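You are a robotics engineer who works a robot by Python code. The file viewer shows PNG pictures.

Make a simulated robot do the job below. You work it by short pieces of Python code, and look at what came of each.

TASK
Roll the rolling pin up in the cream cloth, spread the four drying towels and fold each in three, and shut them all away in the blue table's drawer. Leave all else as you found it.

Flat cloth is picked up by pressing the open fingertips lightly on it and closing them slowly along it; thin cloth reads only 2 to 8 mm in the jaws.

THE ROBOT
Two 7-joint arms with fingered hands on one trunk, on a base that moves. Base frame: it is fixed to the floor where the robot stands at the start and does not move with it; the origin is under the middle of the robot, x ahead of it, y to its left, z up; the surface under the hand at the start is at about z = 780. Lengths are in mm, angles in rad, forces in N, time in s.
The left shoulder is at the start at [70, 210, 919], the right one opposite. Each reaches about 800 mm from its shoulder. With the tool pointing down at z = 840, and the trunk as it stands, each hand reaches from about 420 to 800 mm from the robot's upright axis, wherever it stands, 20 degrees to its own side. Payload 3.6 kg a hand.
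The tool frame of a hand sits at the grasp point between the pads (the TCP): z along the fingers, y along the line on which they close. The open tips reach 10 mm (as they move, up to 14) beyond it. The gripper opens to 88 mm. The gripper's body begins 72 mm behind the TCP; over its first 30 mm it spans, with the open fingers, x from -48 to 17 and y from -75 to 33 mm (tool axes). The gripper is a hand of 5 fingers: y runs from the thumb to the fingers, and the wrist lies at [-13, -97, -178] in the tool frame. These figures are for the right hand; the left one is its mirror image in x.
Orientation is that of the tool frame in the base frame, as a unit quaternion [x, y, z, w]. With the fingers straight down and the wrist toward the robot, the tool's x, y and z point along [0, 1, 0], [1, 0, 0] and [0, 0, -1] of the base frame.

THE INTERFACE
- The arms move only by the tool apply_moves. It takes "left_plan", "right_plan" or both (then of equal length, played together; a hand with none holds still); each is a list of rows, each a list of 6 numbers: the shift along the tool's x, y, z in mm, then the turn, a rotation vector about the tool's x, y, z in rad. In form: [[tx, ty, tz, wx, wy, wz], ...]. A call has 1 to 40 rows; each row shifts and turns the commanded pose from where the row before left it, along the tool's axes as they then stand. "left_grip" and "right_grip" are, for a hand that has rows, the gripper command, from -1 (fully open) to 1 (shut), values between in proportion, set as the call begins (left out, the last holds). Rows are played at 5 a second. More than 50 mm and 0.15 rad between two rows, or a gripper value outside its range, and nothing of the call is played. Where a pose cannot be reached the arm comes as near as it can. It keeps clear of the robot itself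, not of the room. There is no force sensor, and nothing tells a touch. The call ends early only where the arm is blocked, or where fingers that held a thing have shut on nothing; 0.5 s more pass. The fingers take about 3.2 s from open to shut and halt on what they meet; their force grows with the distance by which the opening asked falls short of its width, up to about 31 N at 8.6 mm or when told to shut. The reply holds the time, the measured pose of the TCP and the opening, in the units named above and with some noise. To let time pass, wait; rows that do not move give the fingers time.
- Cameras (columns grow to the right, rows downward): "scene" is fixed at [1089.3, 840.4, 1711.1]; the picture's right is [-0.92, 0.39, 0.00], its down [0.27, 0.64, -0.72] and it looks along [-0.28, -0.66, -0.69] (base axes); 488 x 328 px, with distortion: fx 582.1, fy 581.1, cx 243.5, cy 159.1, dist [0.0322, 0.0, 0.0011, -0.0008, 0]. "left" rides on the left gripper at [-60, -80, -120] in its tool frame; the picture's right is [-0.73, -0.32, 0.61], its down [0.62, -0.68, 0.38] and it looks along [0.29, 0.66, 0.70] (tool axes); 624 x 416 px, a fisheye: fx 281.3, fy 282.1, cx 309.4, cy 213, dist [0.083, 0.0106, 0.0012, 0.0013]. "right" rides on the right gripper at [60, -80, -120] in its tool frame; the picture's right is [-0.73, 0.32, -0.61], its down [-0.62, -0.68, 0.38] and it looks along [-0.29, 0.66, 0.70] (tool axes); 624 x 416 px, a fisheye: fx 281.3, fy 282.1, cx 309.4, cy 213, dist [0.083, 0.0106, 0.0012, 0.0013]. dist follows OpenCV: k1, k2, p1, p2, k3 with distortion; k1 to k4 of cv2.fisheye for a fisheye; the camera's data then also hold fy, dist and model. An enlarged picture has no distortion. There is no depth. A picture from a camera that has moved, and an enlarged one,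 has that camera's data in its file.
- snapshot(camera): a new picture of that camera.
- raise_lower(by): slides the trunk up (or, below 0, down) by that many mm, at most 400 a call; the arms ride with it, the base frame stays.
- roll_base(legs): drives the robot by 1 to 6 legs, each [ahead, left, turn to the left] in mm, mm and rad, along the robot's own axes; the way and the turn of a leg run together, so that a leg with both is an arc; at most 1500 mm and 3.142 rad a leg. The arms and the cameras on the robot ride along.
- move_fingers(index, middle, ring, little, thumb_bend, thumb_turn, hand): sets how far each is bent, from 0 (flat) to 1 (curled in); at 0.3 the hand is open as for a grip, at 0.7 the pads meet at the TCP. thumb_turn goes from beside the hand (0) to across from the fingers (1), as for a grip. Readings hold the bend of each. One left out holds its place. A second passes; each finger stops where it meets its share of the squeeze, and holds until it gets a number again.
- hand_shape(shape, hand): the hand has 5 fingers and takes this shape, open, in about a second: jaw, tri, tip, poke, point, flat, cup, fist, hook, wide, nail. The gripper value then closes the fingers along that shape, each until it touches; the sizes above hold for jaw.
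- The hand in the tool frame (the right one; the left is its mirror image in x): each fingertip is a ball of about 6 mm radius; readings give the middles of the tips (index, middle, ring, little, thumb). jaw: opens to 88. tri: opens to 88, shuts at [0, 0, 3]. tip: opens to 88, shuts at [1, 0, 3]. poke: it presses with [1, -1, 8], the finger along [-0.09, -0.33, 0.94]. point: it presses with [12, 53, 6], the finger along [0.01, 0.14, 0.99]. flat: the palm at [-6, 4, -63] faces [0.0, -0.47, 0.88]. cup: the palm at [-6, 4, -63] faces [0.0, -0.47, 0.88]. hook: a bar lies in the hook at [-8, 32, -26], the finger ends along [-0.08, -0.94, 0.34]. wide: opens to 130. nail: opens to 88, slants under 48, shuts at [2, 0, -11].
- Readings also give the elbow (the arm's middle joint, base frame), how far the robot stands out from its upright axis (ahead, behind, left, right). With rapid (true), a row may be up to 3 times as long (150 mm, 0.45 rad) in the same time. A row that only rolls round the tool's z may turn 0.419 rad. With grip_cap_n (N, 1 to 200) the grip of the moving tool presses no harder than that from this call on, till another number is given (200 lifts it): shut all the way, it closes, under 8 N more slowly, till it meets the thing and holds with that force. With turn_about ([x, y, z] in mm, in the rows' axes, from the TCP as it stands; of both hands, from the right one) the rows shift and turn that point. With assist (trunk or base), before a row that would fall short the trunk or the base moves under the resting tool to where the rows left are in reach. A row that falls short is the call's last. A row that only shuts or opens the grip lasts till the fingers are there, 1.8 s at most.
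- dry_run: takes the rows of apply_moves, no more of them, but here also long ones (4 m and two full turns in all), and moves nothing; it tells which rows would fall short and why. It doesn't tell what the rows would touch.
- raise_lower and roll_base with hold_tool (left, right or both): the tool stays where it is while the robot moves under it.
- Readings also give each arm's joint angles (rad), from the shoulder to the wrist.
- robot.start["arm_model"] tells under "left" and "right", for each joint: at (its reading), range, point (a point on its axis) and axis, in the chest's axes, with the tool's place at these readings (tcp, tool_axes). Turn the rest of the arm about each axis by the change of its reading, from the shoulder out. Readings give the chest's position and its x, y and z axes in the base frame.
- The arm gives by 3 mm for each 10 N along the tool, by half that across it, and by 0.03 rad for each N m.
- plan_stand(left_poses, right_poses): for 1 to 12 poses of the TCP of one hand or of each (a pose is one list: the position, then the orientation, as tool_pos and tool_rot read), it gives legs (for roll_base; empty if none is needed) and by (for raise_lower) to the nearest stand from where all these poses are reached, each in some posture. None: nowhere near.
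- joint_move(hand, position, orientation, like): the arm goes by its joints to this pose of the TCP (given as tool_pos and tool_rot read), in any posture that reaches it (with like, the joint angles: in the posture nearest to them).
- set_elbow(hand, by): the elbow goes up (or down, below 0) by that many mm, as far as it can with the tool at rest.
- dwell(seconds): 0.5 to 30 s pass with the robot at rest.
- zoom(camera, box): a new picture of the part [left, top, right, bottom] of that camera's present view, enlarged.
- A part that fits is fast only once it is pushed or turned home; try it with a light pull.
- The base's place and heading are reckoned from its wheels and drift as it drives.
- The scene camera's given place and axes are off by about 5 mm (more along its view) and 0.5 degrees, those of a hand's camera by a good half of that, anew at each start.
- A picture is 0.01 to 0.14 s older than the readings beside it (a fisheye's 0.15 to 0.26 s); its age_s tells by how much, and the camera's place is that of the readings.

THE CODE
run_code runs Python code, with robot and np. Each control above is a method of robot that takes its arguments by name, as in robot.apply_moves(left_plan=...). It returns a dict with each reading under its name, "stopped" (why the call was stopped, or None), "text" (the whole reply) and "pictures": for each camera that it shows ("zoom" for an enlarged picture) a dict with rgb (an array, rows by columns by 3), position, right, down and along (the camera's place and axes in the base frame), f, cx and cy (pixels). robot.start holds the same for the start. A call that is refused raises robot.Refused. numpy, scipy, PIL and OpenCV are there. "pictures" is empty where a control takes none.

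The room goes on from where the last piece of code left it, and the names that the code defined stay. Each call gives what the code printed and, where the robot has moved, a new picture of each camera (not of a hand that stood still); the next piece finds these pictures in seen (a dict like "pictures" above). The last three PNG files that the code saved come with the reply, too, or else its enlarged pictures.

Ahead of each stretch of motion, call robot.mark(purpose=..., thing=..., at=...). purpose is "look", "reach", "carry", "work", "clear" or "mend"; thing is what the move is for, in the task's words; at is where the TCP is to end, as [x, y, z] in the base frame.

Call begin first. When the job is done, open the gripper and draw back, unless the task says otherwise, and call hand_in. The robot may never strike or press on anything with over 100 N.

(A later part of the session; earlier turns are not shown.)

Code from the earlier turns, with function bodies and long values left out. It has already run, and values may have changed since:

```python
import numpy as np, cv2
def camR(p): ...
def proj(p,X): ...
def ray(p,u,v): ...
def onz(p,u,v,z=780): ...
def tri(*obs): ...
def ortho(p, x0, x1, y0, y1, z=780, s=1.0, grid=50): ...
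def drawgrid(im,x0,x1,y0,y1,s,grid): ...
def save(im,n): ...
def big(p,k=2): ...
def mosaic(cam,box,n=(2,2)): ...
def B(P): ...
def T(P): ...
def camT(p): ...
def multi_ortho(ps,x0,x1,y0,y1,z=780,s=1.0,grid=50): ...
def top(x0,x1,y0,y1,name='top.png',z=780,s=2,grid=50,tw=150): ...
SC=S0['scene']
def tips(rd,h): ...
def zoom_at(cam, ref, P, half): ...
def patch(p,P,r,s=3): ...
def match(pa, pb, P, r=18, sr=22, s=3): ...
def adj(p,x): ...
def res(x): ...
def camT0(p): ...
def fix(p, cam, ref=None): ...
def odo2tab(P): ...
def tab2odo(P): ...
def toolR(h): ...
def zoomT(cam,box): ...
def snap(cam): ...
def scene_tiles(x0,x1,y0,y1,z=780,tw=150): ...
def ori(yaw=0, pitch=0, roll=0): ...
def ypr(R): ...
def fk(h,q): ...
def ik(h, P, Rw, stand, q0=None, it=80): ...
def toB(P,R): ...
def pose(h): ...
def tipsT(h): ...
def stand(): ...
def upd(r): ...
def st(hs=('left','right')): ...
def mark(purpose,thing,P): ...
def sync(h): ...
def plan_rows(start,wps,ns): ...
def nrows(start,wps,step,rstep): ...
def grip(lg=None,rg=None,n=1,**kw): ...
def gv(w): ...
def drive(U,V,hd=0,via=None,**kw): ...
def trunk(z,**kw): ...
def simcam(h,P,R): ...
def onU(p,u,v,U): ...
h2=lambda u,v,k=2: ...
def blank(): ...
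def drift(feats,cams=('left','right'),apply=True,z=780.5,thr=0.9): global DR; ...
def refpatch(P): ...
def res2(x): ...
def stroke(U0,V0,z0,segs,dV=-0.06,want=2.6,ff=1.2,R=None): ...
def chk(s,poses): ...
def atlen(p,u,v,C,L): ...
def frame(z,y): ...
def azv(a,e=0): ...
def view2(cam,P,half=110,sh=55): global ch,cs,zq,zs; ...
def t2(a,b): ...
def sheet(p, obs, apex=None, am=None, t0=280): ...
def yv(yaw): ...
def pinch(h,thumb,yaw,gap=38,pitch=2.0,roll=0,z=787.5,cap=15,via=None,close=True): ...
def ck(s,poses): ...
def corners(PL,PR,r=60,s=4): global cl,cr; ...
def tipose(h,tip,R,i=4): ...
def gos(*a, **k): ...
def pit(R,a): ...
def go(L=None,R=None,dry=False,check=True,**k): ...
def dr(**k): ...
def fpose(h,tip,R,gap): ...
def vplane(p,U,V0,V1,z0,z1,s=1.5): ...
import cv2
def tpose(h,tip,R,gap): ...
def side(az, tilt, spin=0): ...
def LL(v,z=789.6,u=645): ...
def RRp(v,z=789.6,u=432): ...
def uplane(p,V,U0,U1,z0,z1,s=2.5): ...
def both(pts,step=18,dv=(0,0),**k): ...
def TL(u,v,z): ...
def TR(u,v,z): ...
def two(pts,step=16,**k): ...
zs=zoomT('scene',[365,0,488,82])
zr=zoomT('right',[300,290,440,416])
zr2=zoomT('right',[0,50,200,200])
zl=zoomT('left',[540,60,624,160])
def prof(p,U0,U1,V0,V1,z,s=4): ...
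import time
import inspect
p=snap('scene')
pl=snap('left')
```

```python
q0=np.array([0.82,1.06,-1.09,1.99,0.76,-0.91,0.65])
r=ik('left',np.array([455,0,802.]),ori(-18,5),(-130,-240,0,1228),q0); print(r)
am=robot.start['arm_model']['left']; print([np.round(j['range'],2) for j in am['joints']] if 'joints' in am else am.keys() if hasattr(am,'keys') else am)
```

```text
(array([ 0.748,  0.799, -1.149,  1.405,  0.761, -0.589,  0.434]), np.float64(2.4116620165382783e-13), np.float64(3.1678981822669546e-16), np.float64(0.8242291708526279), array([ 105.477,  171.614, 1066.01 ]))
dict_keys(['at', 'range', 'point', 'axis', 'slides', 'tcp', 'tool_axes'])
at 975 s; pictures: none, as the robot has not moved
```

```python
print(np.round(am['range'],2))
def chk(h,path,S,q):
    for P,R in path:
        q,e1,e2,m,el=ik(h,np.array(P,float),R,S,q)
        print(np.round(P),'err %.1f %.3f margin %.2f'%(e1,e2,m),np.round(q,2),'elbow',np.round(el))
    return q
path=[((455,0,802),ori(-18,5)),((455,0,840),ori(-18,5)),((235,-230,840),ori(-11,5)),((165,-240,690),ori(-20,5)),((160,-290,682),ori(-56,5)),((170,-420,680),ori(-101,5)),((170,-425,652),ori(-101,5)),((170,-420,800),ori(-90,5))]
for S in [(-130,-240,0,1228),(-150,-280,0,1228)]:
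    print(S); chk('left',path,S,q0)
```

```text
[[-1.15  2.97]
 [-0.4   2.57]
 [-2.57  2.57]
 [ 0.03  2.51]
 [-2.86  2.86]
 [-1.41  1.41]
 [-3.    3.  ]]
(-130, -240, 0, 1228)
[455   0 802] err 0.0 0.000 margin 0.82 [ 0.75  0.8  -1.15  1.41  0.76 -0.59  0.43] elbow [ 105.  172. 1066.]
[455   0 840] err 0.0 0.000 margin 0.73 [ 0.78  0.85 -1.12  1.51  0.79 -0.68  0.44] elbow [ 104.  183. 1080.]
[ 235 -230  840] err 0.0 0.000 margin 0.18 [-0.28 -0.07 -0.57  2.16 -0.41 -1.23  0.25] elbow [-123.  -68.  929.]
[ 165 -240  690] err 0.0 0.000 margin 0.62 [-0.29  0.23 -0.79  1.78 -0.49 -0.8   0.69] elbow [-128.   19.  931.]
[ 160 -290  682] err 0.0 0.000 margin 0.76 [ 0.1   0.38 -1.15  1.67  0.09 -0.65  0.23] elbow [-20.  59. 936.]
[ 170 -420  680] err 0.0 0.000 margin 0.38 [ 0.55 -0.03 -1.47  1.08  1.17 -0.65 -0.9 ] elbow [101. -66. 969.]
[ 170 -425  652] err 0.0 0.000 margin 0.29 [ 0.5  -0.11 -1.42  0.89  1.25 -0.62 -1.09] elbow [ 88. -92. 966.]
[ 170 -420  800] err 0.0 0.000 margin 0.52 [ 0.66  0.12 -1.46  1.63  0.78 -0.86 -0.16] elbow [129. -21. 987.]
(-150, -280, 0, 1228)
[455   0 802] err 0.0 0.000 margin 0.89 [ 0.8   0.8  -1.16  1.25  0.99 -0.52  0.19] elbow [  93.  132. 1075.]
[455   0 840] err 0.0 0.000 margin 0.80 [ 0.82  0.86 -1.12  1.37  0.98 -0.62  0.23] elbow [  88.  145. 1087.]
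[ 235 -230  840] err 0.0 0.000 margin 0.14 [-0.19  0.09 -0.52  2.18 -0.25 -1.27  0.31] elbow [-115.  -57.  922.]
[ 165 -240  690] err 0.0 0.000 margin 0.66 [-0.29  0.29 -0.7   1.81 -0.35 -0.75  0.59] elbow [-145.    1.  935.]
[ 160 -290  682] err 0.0 0.000 margin 0.81 [ 0.12  0.47 -1.11  1.69  0.22 -0.6   0.15] elbow [-35.  47. 947.]
[ 170 -420  680] err 0.0 0.000 margin 0.48 [ 0.57  0.08 -1.45  1.15  1.25 -0.67 -0.97] elbow [ 89. -73. 972.]
[ 170 -425  652] err 0.0 0.000 margin 0.40 [ 0.51  0.   -1.38  0.97  1.3  -0.66 -1.15] elbow [ 74. -98. 964.]
[ 170 -420  800] err 0.0 0.000 margin 0.56 [ 0.67  0.24 -1.43  1.69  0.86 -0.85 -0.25] elbow [110. -25. 992.]
at 975 s; pictures: none, as the robot has not moved
```

```python
mark('reach','rolling pin rolled in the cream cloth',[455,0,860])
drive(-150,-280,0)
st()
go(L=[(np.array([450,0,868.]),ori(-18,5))],R=[(np.array([400,-505,885.]),ori(5,8))],lg=gv(76),rg=gv(45),step=22)
st()
pl=snap('left'); ps=snap('scene')
a=ortho(pl,360,560,-230,230,z=807,s=2,grid=50); 
top(360,560,-230,230,'top.png',z=807,s=2)
save(a,'lo.png')
```

```text
left [372.3 -62.3 928.5] [-19.9   4.8   0.3] gap 57.0 q [ 0.82  1.06 -1.09  1.99  0.76 -0.91  0.65]
right [ 223.1 -495.4  830.4] [10.  18.3  0.1] gap 37.3 q [-0.13  1.13 -0.81  2.28 -0.44 -0.83  1.42]
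stand [-142.6 -278.8    0.5 1228. ] t 977.0
left [372.3 -62.3 928.5] [-19.9   4.8   0.3] gap 57.0 q [ 0.82  1.06 -1.09  1.99  0.76 -0.91  0.65]
right [ 223.1 -495.4  830.4] [10.  18.3  0.1] gap 37.3 q [-0.13  1.13 -0.81  2.28 -0.44 -0.83  1.42]
stand [-142.6 -278.8    0.5 1228. ] t 977.0
left [449.7   1.3 867.5] [-18.    5.   -0.1] err [-0.3  1.3 -0.5] gap 73.4
right [ 399.6 -503.8  885.2] [ 5.2  8.  -0.3] err [-0.4  1.2  0.2] gap 43.5
left [449.7   1.3 867.5] [-18.    5.   -0.1] gap 73.4 q [ 0.85  0.93 -1.13  1.5   0.96 -0.67  0.31]
right [ 399.6 -503.8  885.2] [ 5.2  8.  -0.3] gap 43.5 q [ 0.56  0.9  -0.87  1.9   0.41 -1.01  0.86]
stand [-142.6 -278.8    0.5 1228. ] t 979.9
at 980 s; pictures: scene, right, left, top.png, lo.png
```

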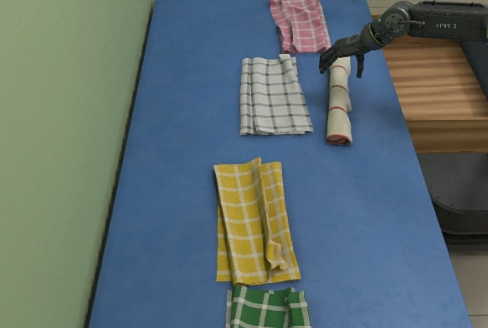

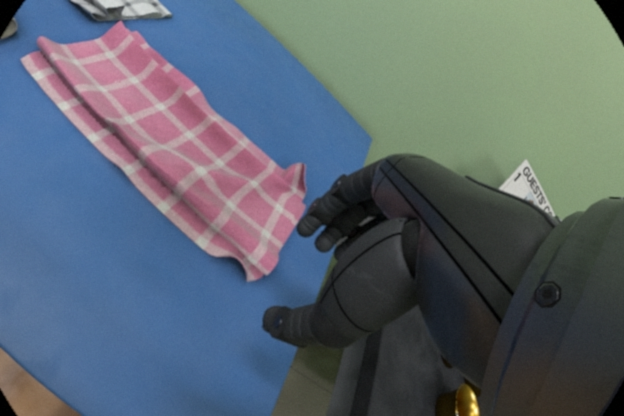

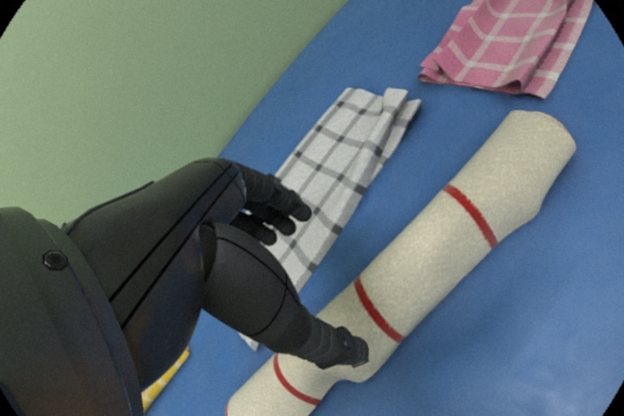

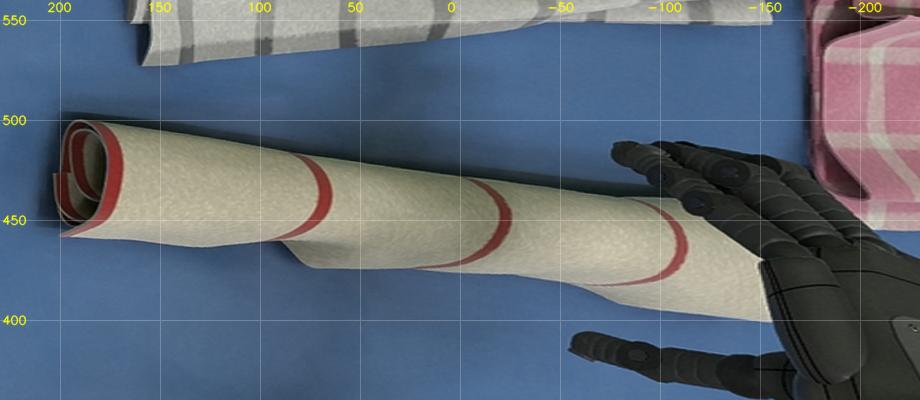

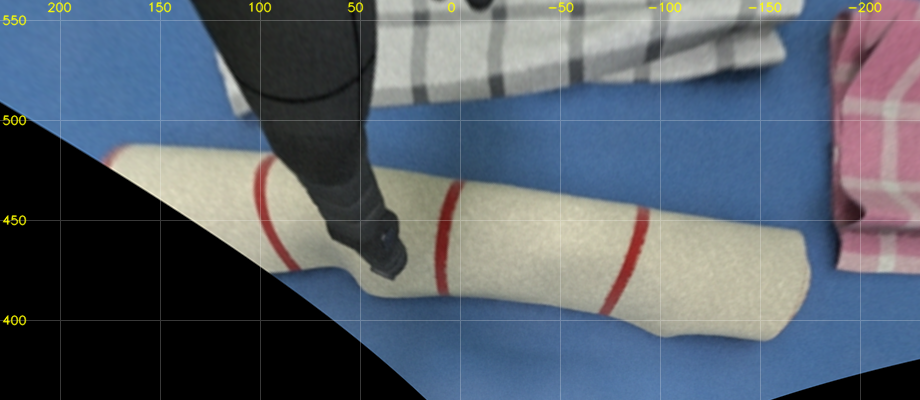

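```python
pl=snap('left'); pr=snap('right')
a=ortho(pl,380,620,-300,200,z=783,s=2,grid=50); save(a,'lo.png')
top(380,620,-300,200,'top.png',z=783,s=2)
a=ortho(pr,380,640,-600,-130,z=785,s=2,grid=50); save(a,'ro.png')
```

```text
at 980 s; pictures: lo.png, top.png, ro.png
```

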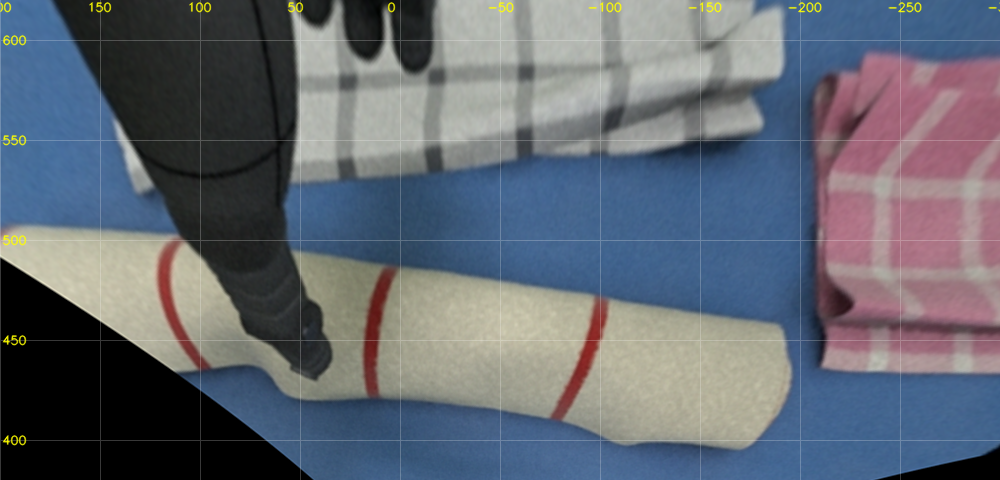

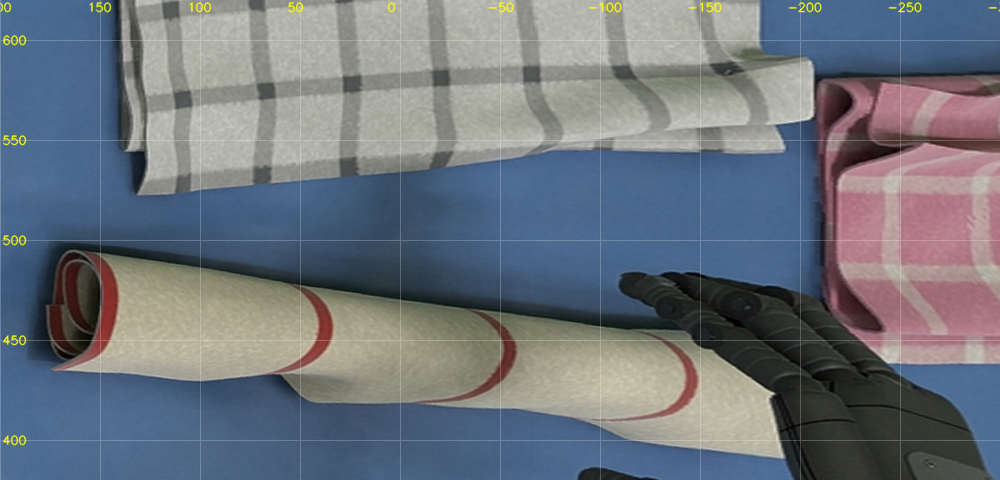

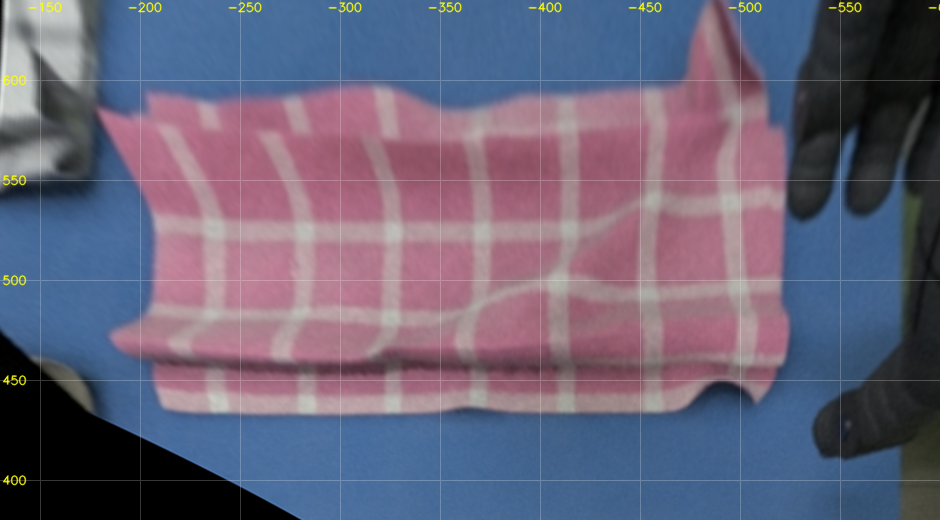

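```python
RO=ori(-18,5)
mark('reach','rolling pin rolled in the cream cloth',[446,0,802])
gos(L=[(np.array([446,0,835.]),RO),(np.array([446,0,802.]),RO)],step=14)
grip(lg=1,n=3,grip_cap_n=16)
st(('left',))
save(snap('left')['rgb'],'l0.png')
mark('carry','rolling pin rolled in the cream cloth',[446,0,842])
go(L=[(np.array([446,0,842.]),RO)],step=10)
st(('left',))
zoom_at('scene',fix(SC,'scene'),np.array([446,0,840.]),70)
```

```text
left [445.6   1.7 801.3] [-18.    5.   -0.1] err [-0.4  1.7 -0.7] gap 73.4
gaps 30.4 43.5
left [445.8   1.8 803.2] [-18.    4.9  -0.1] gap 30.4 q [ 0.76  0.85 -1.15  1.35  0.94 -0.53  0.26]
stand [-142.6 -278.8    0.5 1228. ] t 985.9
left [445.5   2.2 842.4] [-18.    5.   -0.1] err [-0.5  2.2  0.4] gap 14.7
left [445.5   2.2 842.4] [-18.    5.   -0.1] gap 14.7 q [ 0.8   0.91 -1.12  1.46  0.94 -0.62  0.3 ]
stand [-142.6 -278.8    0.5 1228. ] t 987.3
at 988 s; pictures: scene, left, l0.png
```

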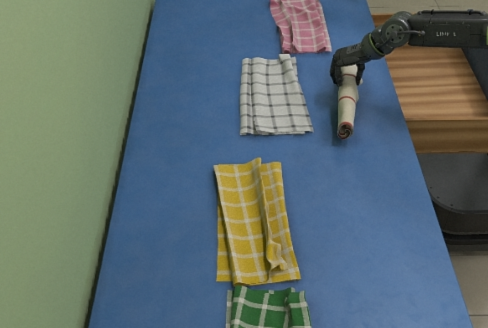

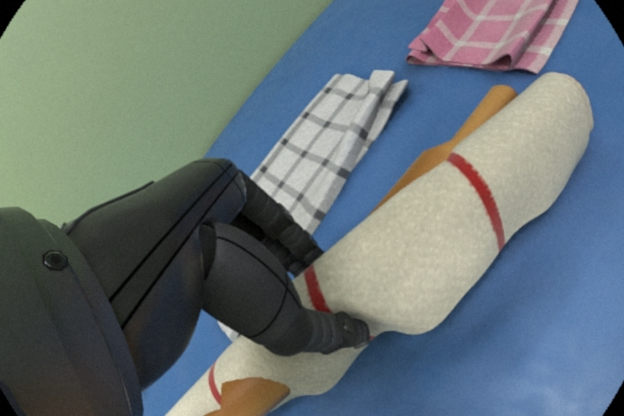

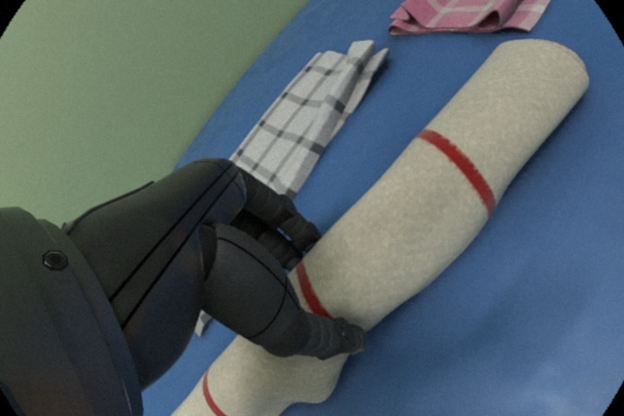

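```python
ps=snap('scene')
z=robot.zoom(camera='scene',box=[290,30,400,160]); save(z['pictures']['zoom']['rgb'],'z1.png')
z=robot.zoom(camera='left',box=[140,50,620,416]); save(z['pictures']['zoom']['rgb'],'z2.png')
pr=snap('right'); save(pr['rgb'],'r.png')
st()
```

```text
left [445.5   2.2 842.4] [-18.    5.   -0.1] gap 14.7 q [ 0.8   0.91 -1.12  1.46  0.94 -0.62  0.3 ]
right [ 399.8 -503.7  885.5] [ 5.2  8.  -0.3] gap 43.5 q [ 0.56  0.9  -0.87  1.9   0.42 -1.01  0.86]
stand [-142.6 -278.8    0.5 1228. ] t 987.3
at 991 s; pictures: z1.png, z2.png, r.png
```

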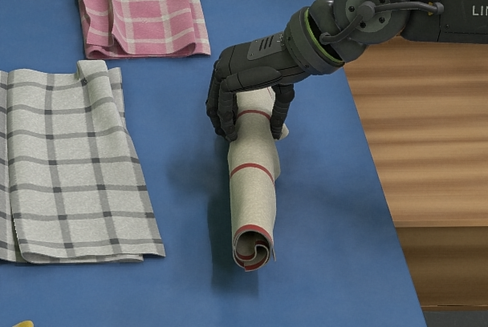

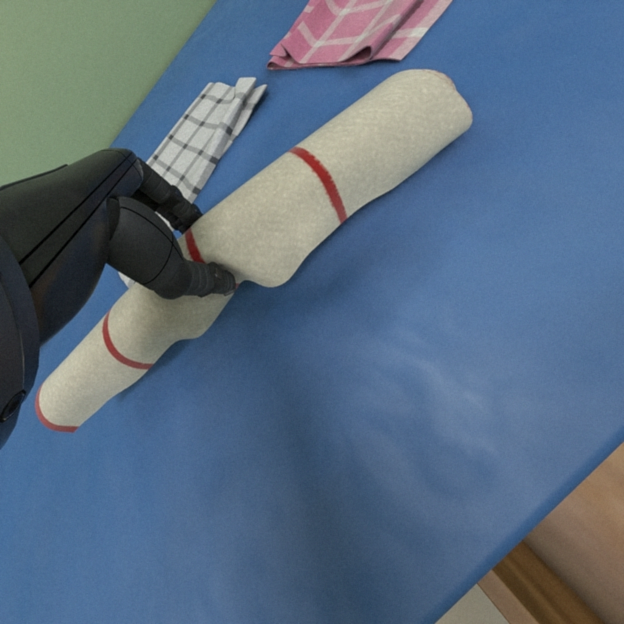

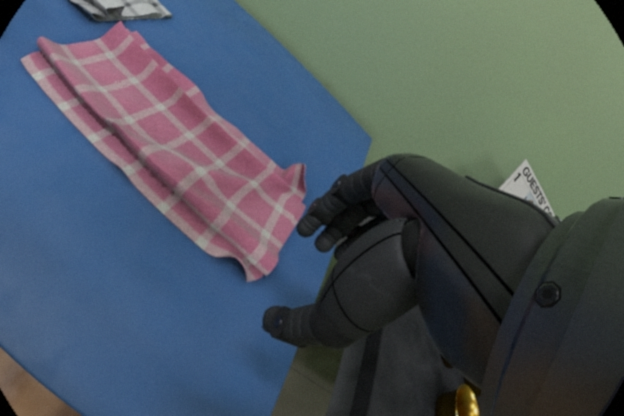

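```python
r=robot.dwell(seconds=0.5); upd(r); st(('left',)); print(tipsT('left'))
pl=snap('left'); save(pl['rgb'],'l.png')
z=robot.zoom(camera='scene',box=[315,70,385,150]); save(z['pictures']['zoom']['rgb'],'z1.png')
z=robot.zoom(camera='left',box=[230,200,430,400]); save(z['pictures']['zoom']['rgb'],'z2.png')
```

```text
left [445.7   2.  842.3] [-18.    5.   -0.1] gap 4.4 q [ 0.8   0.91 -1.12  1.46  0.94 -0.62  0.3 ]
stand [-142.6 -278.8    0.5 1228. ] t 994.8
[[449.098  -5.721 837.782]
 [452.96    6.795 836.437]
 [455.188  23.43  842.167]
 [456.194  36.158 852.024]
 [409.637  10.118 836.187]]
at 996 s; pictures: scene, left, l.png, z1.png, z2.png
```

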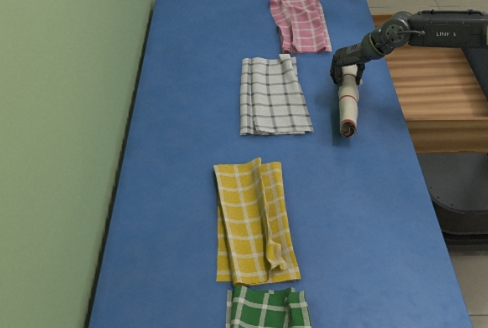

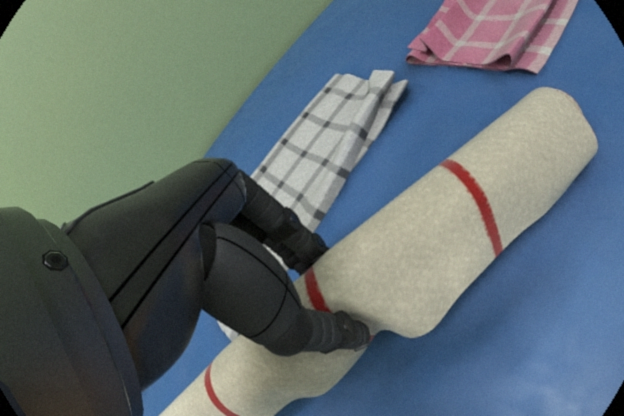

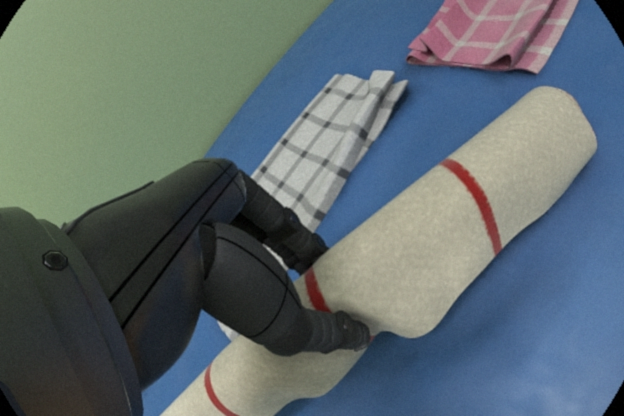

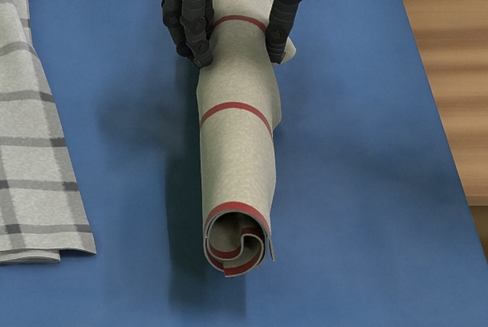

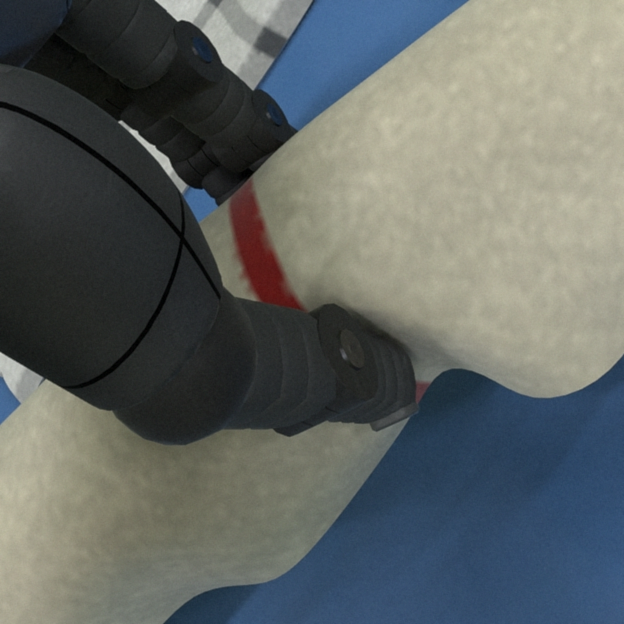

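```python
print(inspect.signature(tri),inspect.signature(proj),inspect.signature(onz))
ps=fix(snap('scene'),'scene') if False else snap('scene')
pl=snap('left')
from PIL import Image
ims=[]
for z in (845,860):
    ims.append(np.array(ortho(pl,370,500,-230,230,z=z,s=2,grid=50)))
    ims.append(np.array(ortho(ps,370,500,-230,230,z=z,s=2,grid=50)))
save(np.vstack(ims),'o.png')
```

```text
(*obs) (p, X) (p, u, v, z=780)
at 999 s; pictures: o.png
```

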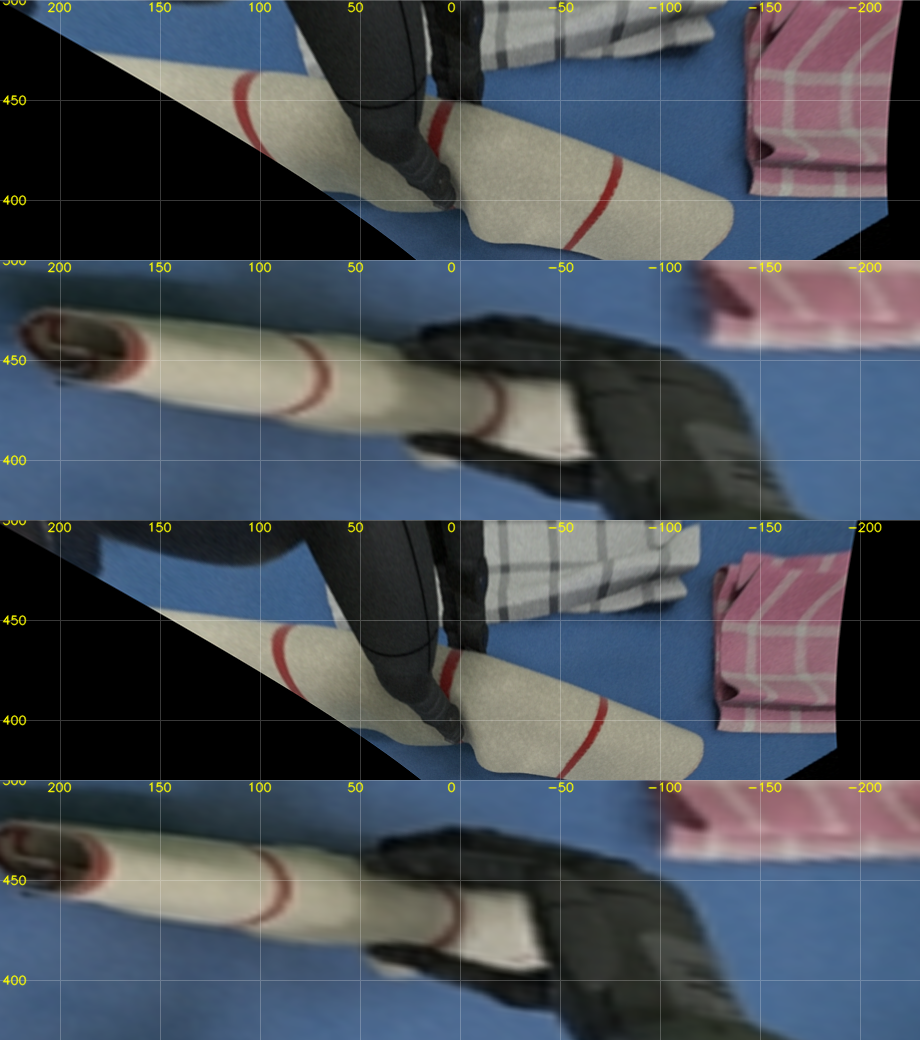

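```python
for z in (795,805,815,825,835,845):
    print(z,'right end',np.round(onz(pl,572,112,z)),' stripeR',np.round(onz(pl,478,200,z+22)), 'before',np.round(onz(pl,560,60,z+39)-[0,0,39]))
for z in (825,835,845,855):
    print(z,'left end',np.round(onz(ps,348.7,129,z)))
z=robot.zoom(camera='left',box=[330,40,624,340]); save(z['pictures']['zoom']['rgb'],'z2.png')
```

```text
795 right end [ 394. -169.  795.]  stripeR [408. -79. 817.] before [ 400. -170.  795.]
805 right end [ 391. -160.  805.]  stripeR [404. -75. 827.] before [ 396. -158.  805.]
815 right end [ 388. -152.  815.]  stripeR [399. -72. 837.] before [ 391. -146.  815.]
825 right end [ 385. -143.  825.]  stripeR [394. -68. 847.] before [ 386. -134.  825.]
835 right end [ 382. -134.  835.]  stripeR [390. -64. 857.] before [ 382. -122.  835.]
845 right end [ 379. -125.  845.]  stripeR [385. -60. 867.] before [ 377. -111.  845.]
825 left end [448. 170. 825.]
835 left end [451. 181. 835.]
845 left end [454. 193. 845.]
855 left end [457. 205. 855.]
at 1002 s; pictures: z2.png
```

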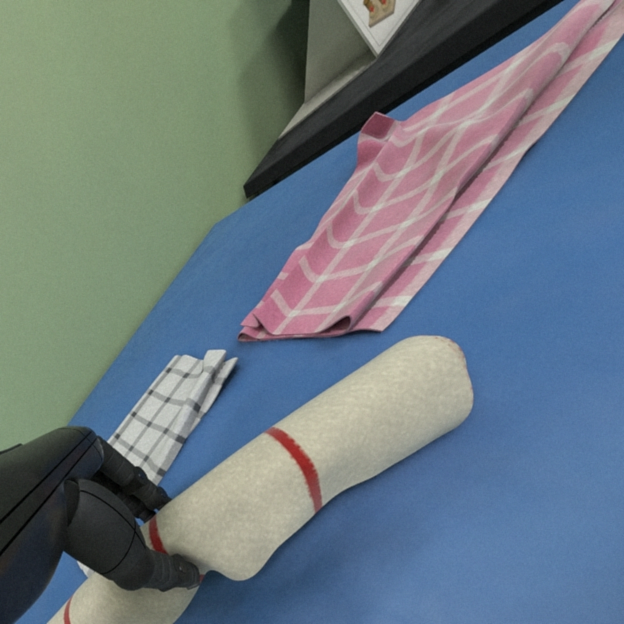

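```python
pr=snap('right')
zr=zoomT('right',[0,0,110,110]); save(zr['rgb'],'z1.png')
zl=zoomT('left',[500,60,620,180]); save(zl['rgb'],'z2.png')
print(zr['rgb'].shape,zl['rgb'].shape, zr['position'],zl['position'])
```

```text
(624, 624, 3) (624, 624, 3) [ 303.464 -452.662  991.326] [344.346 -27.328 954.916]
at 1004 s; pictures: z1.png, z2.png
```

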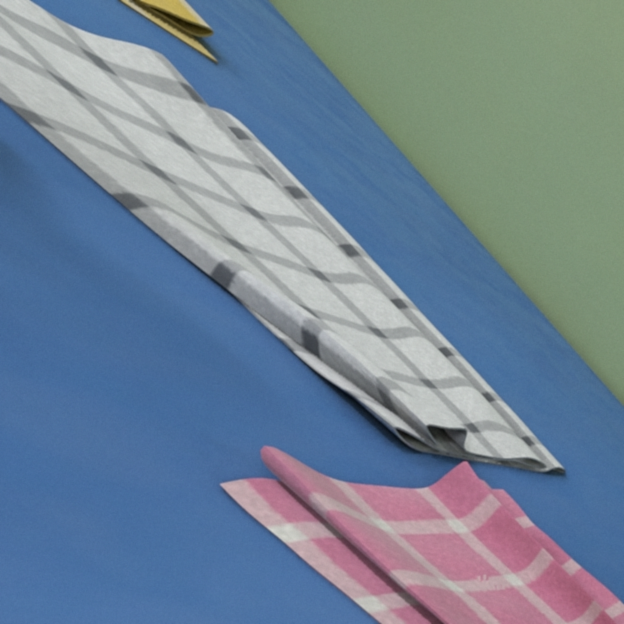

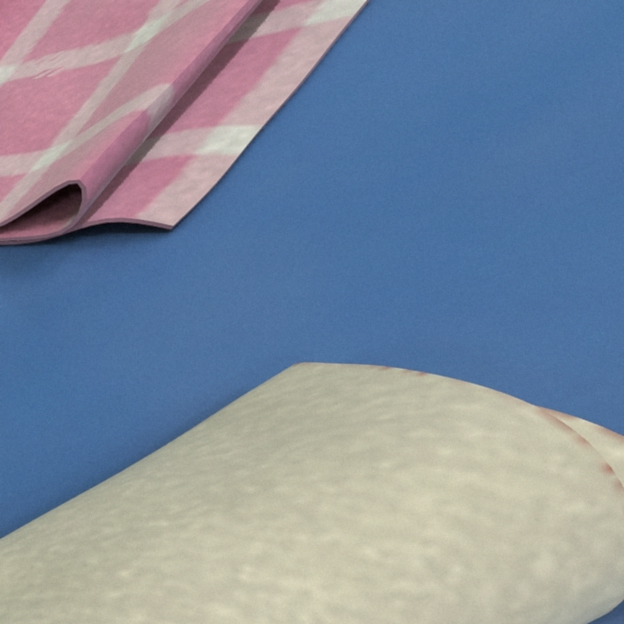

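```python
a=snap('left')['rgb'].copy()
mark('carry','rolling pin rolled in the cream cloth',[446,0,857])
go(L=[(np.array([446,0,857.]),RO)],step=8)
st(('left',)); print(np.round(tipsT('left')))
time.sleep(0.5)
pl=snap('left'); ps=snap('scene')
save(((a.astype(float)+pl['rgb'])/2).astype(np.uint8),'mix.png')
z=robot.zoom(camera='scene',box=[300,50,400,160]); save(z['pictures']['zoom']['rgb'],'z1.png')
```

```text
left [446.2   2.1 857.5] [-18.    5.   -0.1] err [0.2 2.1 0.5] gap 0.0
left [446.2   2.1 857.5] [-18.    5.   -0.1] gap 0.0 q [ 0.84  0.93 -1.14  1.5   0.95 -0.64  0.32]
stand [-142.6 -278.8    0.5 1227.7] t 1004.5
[[441.  -2. 857.]
 [445.  12. 855.]
 [453.  23. 859.]
 [457.  36. 867.]
 [433.   6. 854.]]
at 1005 s; pictures: scene, left, mix.png, z1.png
```

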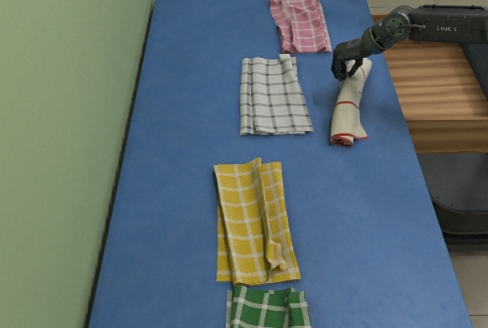

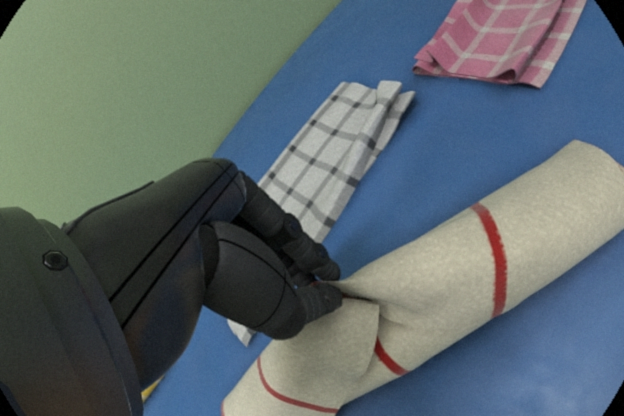

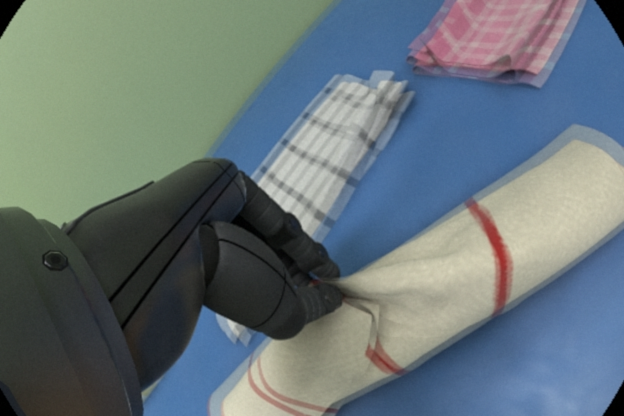

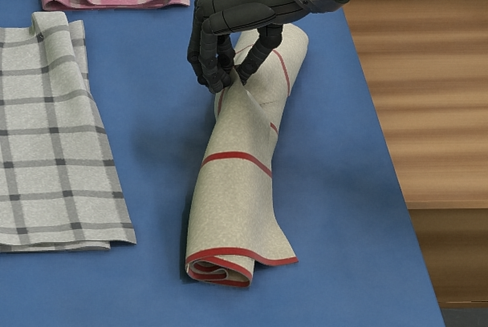

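```python
pl=snap('left')
a=np.array(ortho(pl,290,520,-230,230,z=805,s=2,grid=50))
top(290,520,-230,230,'top.png',z=805,s=2)
save(a,'lo.png')
z=robot.zoom(camera='left',box=[200,120,624,416]); save(z['pictures']['zoom']['rgb'],'z2.png')
```

```text
at 1005 s; pictures: top.png, lo.png, z2.png
```

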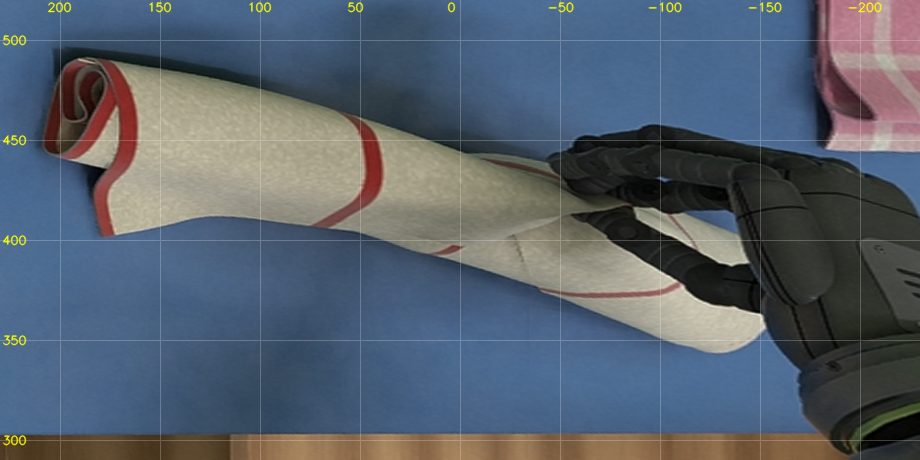

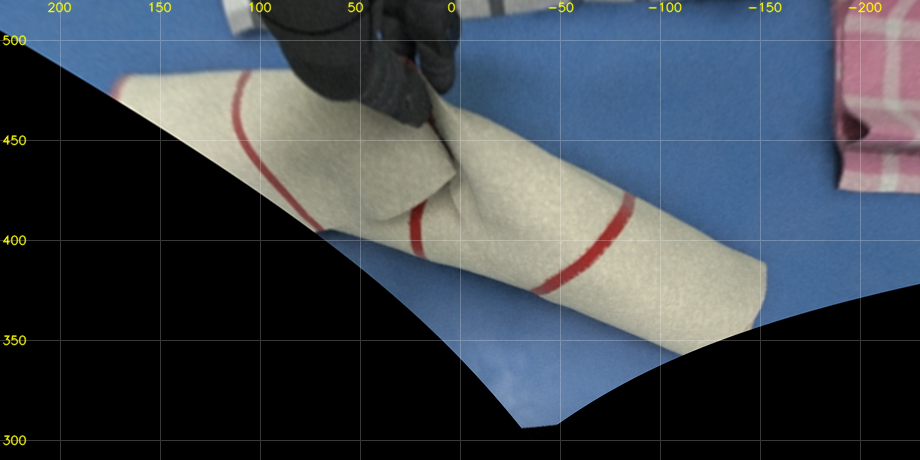

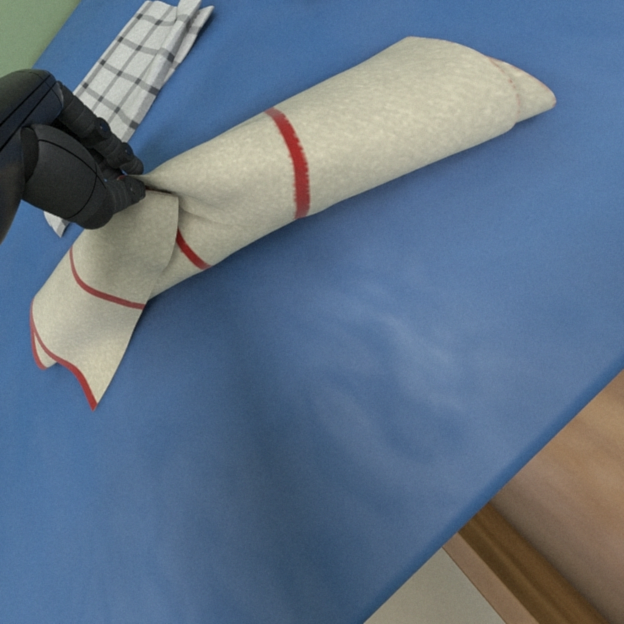

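```python
p0=fix(robot.start['pictures']['scene'],'scene') if 'pictures' in robot.start else None
save(np.array(ortho(p0,280,980,-600,700,z=797,s=1,grid=50)),'o.png')
for px in [(507,86),(447,146),(225,388),(290,380)]:
    print(px,[np.round(onz(pl,*px,z)) for z in (846,856)])
```

```text
(507, 86) [array([ 424., -146.,  846.]), array([ 418., -136.,  856.])]
(447, 146) [array([436., -95., 846.]), array([429., -90., 856.])]
(225, 388) [array([454., 111., 846.]), array([445., 100., 856.])]
(290, 380) [array([421.,  60., 846.]), array([415.,  53., 856.])]
at 1005 s; pictures: o.png
```

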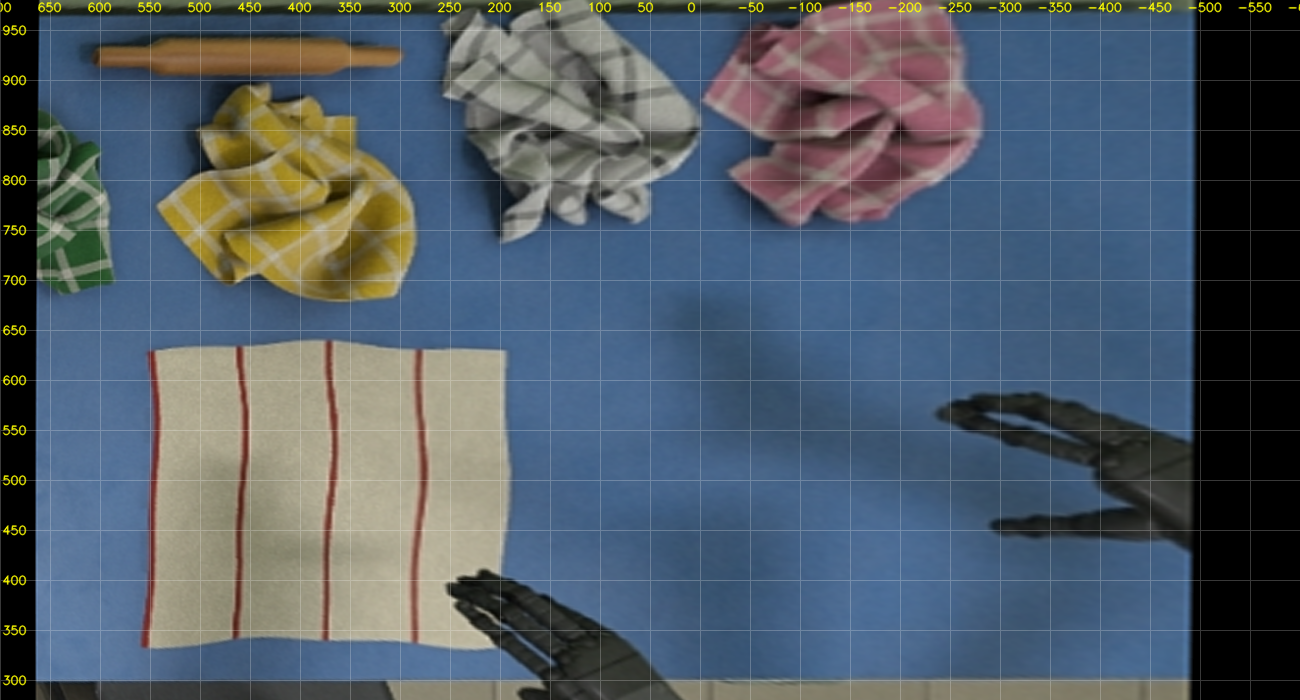

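```python
RO=ori(-26,2)
mark('mend','cream cloth',[410,14,836])
go(L=[(np.array([428,8,848.]),ori(-22,4)),(np.array([410,14,836.]),RO)],step=8)
grip(lg=gv(80),n=2)
st(('left',)); print(np.round(tipsT('left')))
time.sleep(0.6)
pl=snap('left')
a=np.array(ortho(pl,290,520,-230,230,z=803,s=2,grid=50))
top(290,520,-230,230,'top.png',z=803,s=2)
save(a,'lo.png')
z=robot.zoom(camera='left',box=[200,120,624,416]); save(z['pictures']['zoom']['rgb'],'z2.png')
```

```text
left [410.5  16.3 836.4] [-25.9   2.1  -0.2] err [0.5 2.3 0.4] gap 0.5
gaps 81.2 43.5
left [410.6  16.2 836.5] [-25.9   2.1  -0.2] gap 81.2 q [ 0.81  1.01 -1.19  1.52  1.17 -0.59  0.04]
stand [-142.6 -278.8    0.5 1227.7] t 1007.7
[[448.  -7. 835.]
 [456.   4. 834.]
 [462.  17. 838.]
 [466.  29. 852.]
 [369.  37. 833.]]
at 1008 s; pictures: scene, left, top.png, lo.png, z2.png
```

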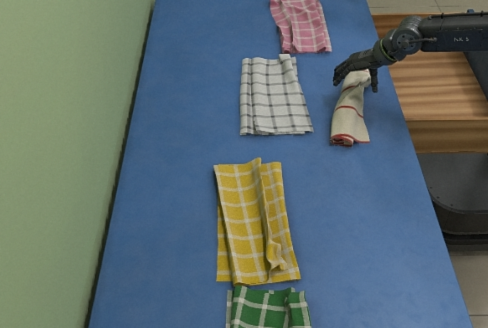

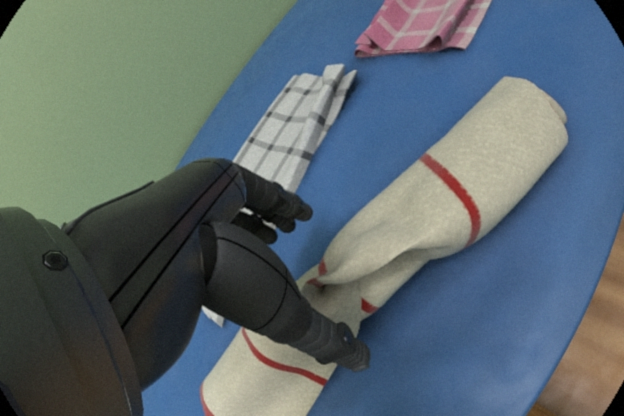

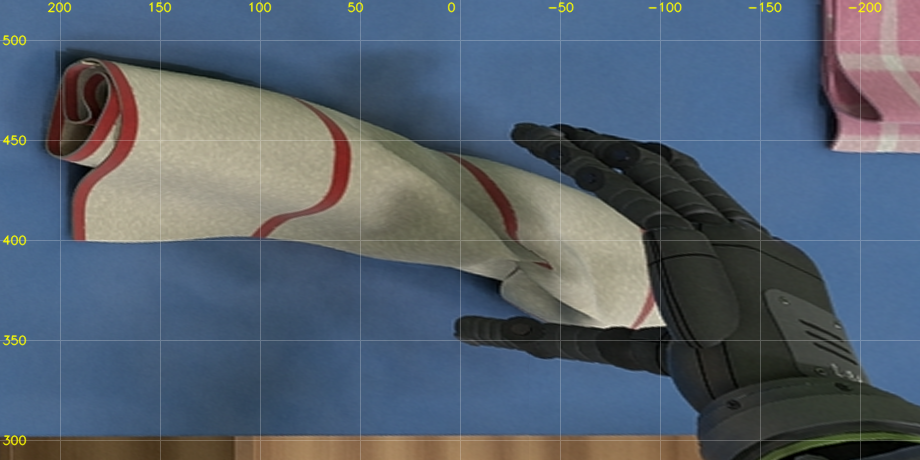

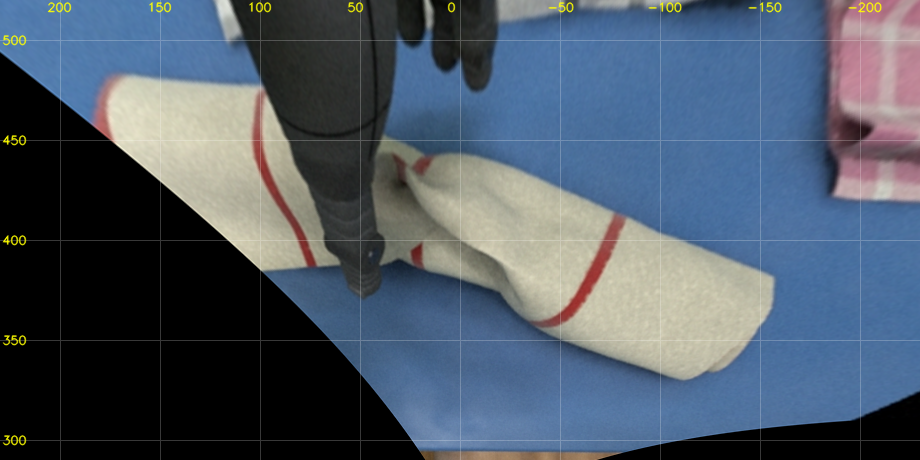

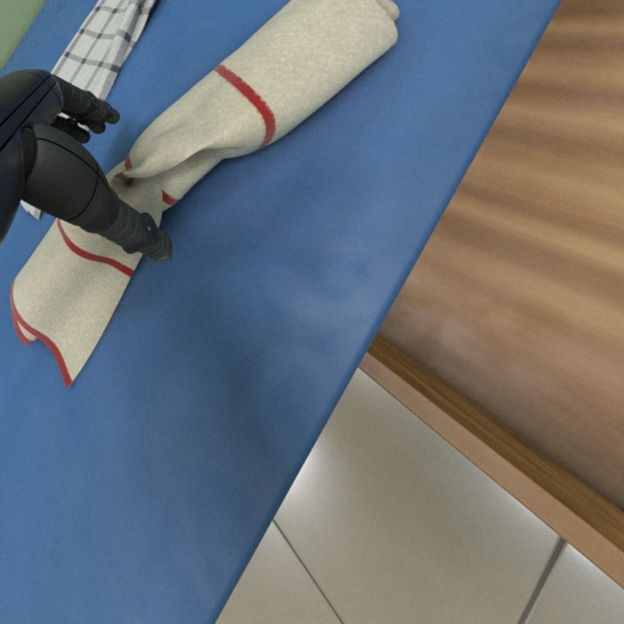

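```python
mark('mend','rolling pin rolled in the cream cloth',[415,22,793])
gos(L=[(np.array([415,22,822.]),RO),(np.array([415,22,793.5]),RO)],step=10)
print(np.round(tipsT('left')))
grip(lg=gv(18),n=4,grip_cap_n=18)
st(('left',)); T=tipsT('left'); print(np.round(T)); print('dist',np.round(np.linalg.norm(T[:4]-T[4],axis=1)))
zl=zoomT('left',[230,180,450,380]); save(zl['rgb'],'z2.png')
z=robot.zoom(camera='scene',box=[300,50,400,160]); save(z['pictures']['zoom']['rgb'],'z1.png')
```

```text
left [415.   24.2 793.7] [-25.9   2.1  -0.3] err [-0.   2.2  0.2] gap 81.2
[[453.  -0. 791.]
 [460.  12. 792.]
 [466.  25. 795.]
 [470.  37. 809.]
 [374.  45. 791.]]
gaps 29.0 43.5
left [415.1  24.3 793.2] [-25.9   2.1  -0.2] gap 29.0 q [ 0.77  0.94 -1.2   1.36  1.24 -0.5  -0.09]
stand [-142.6 -278.8    0.5 1227.7] t 1011.6
[[432.  12. 790.]
 [436.  25. 791.]
 [440.  38. 793.]
 [444.  50. 804.]
 [393.  34. 791.]]
dist [44. 44. 48. 55.]
Traceback (most recent call last):
  File "code358", line 6, in <module>
    zl=zoomT('left',[230,180,450,380]); save(zl['rgb'],'z2.png')
TypeError: 'numpy.ndarray' object is not callable
at 1012 s; pictures: scene, left, 1961_zoom.png
```

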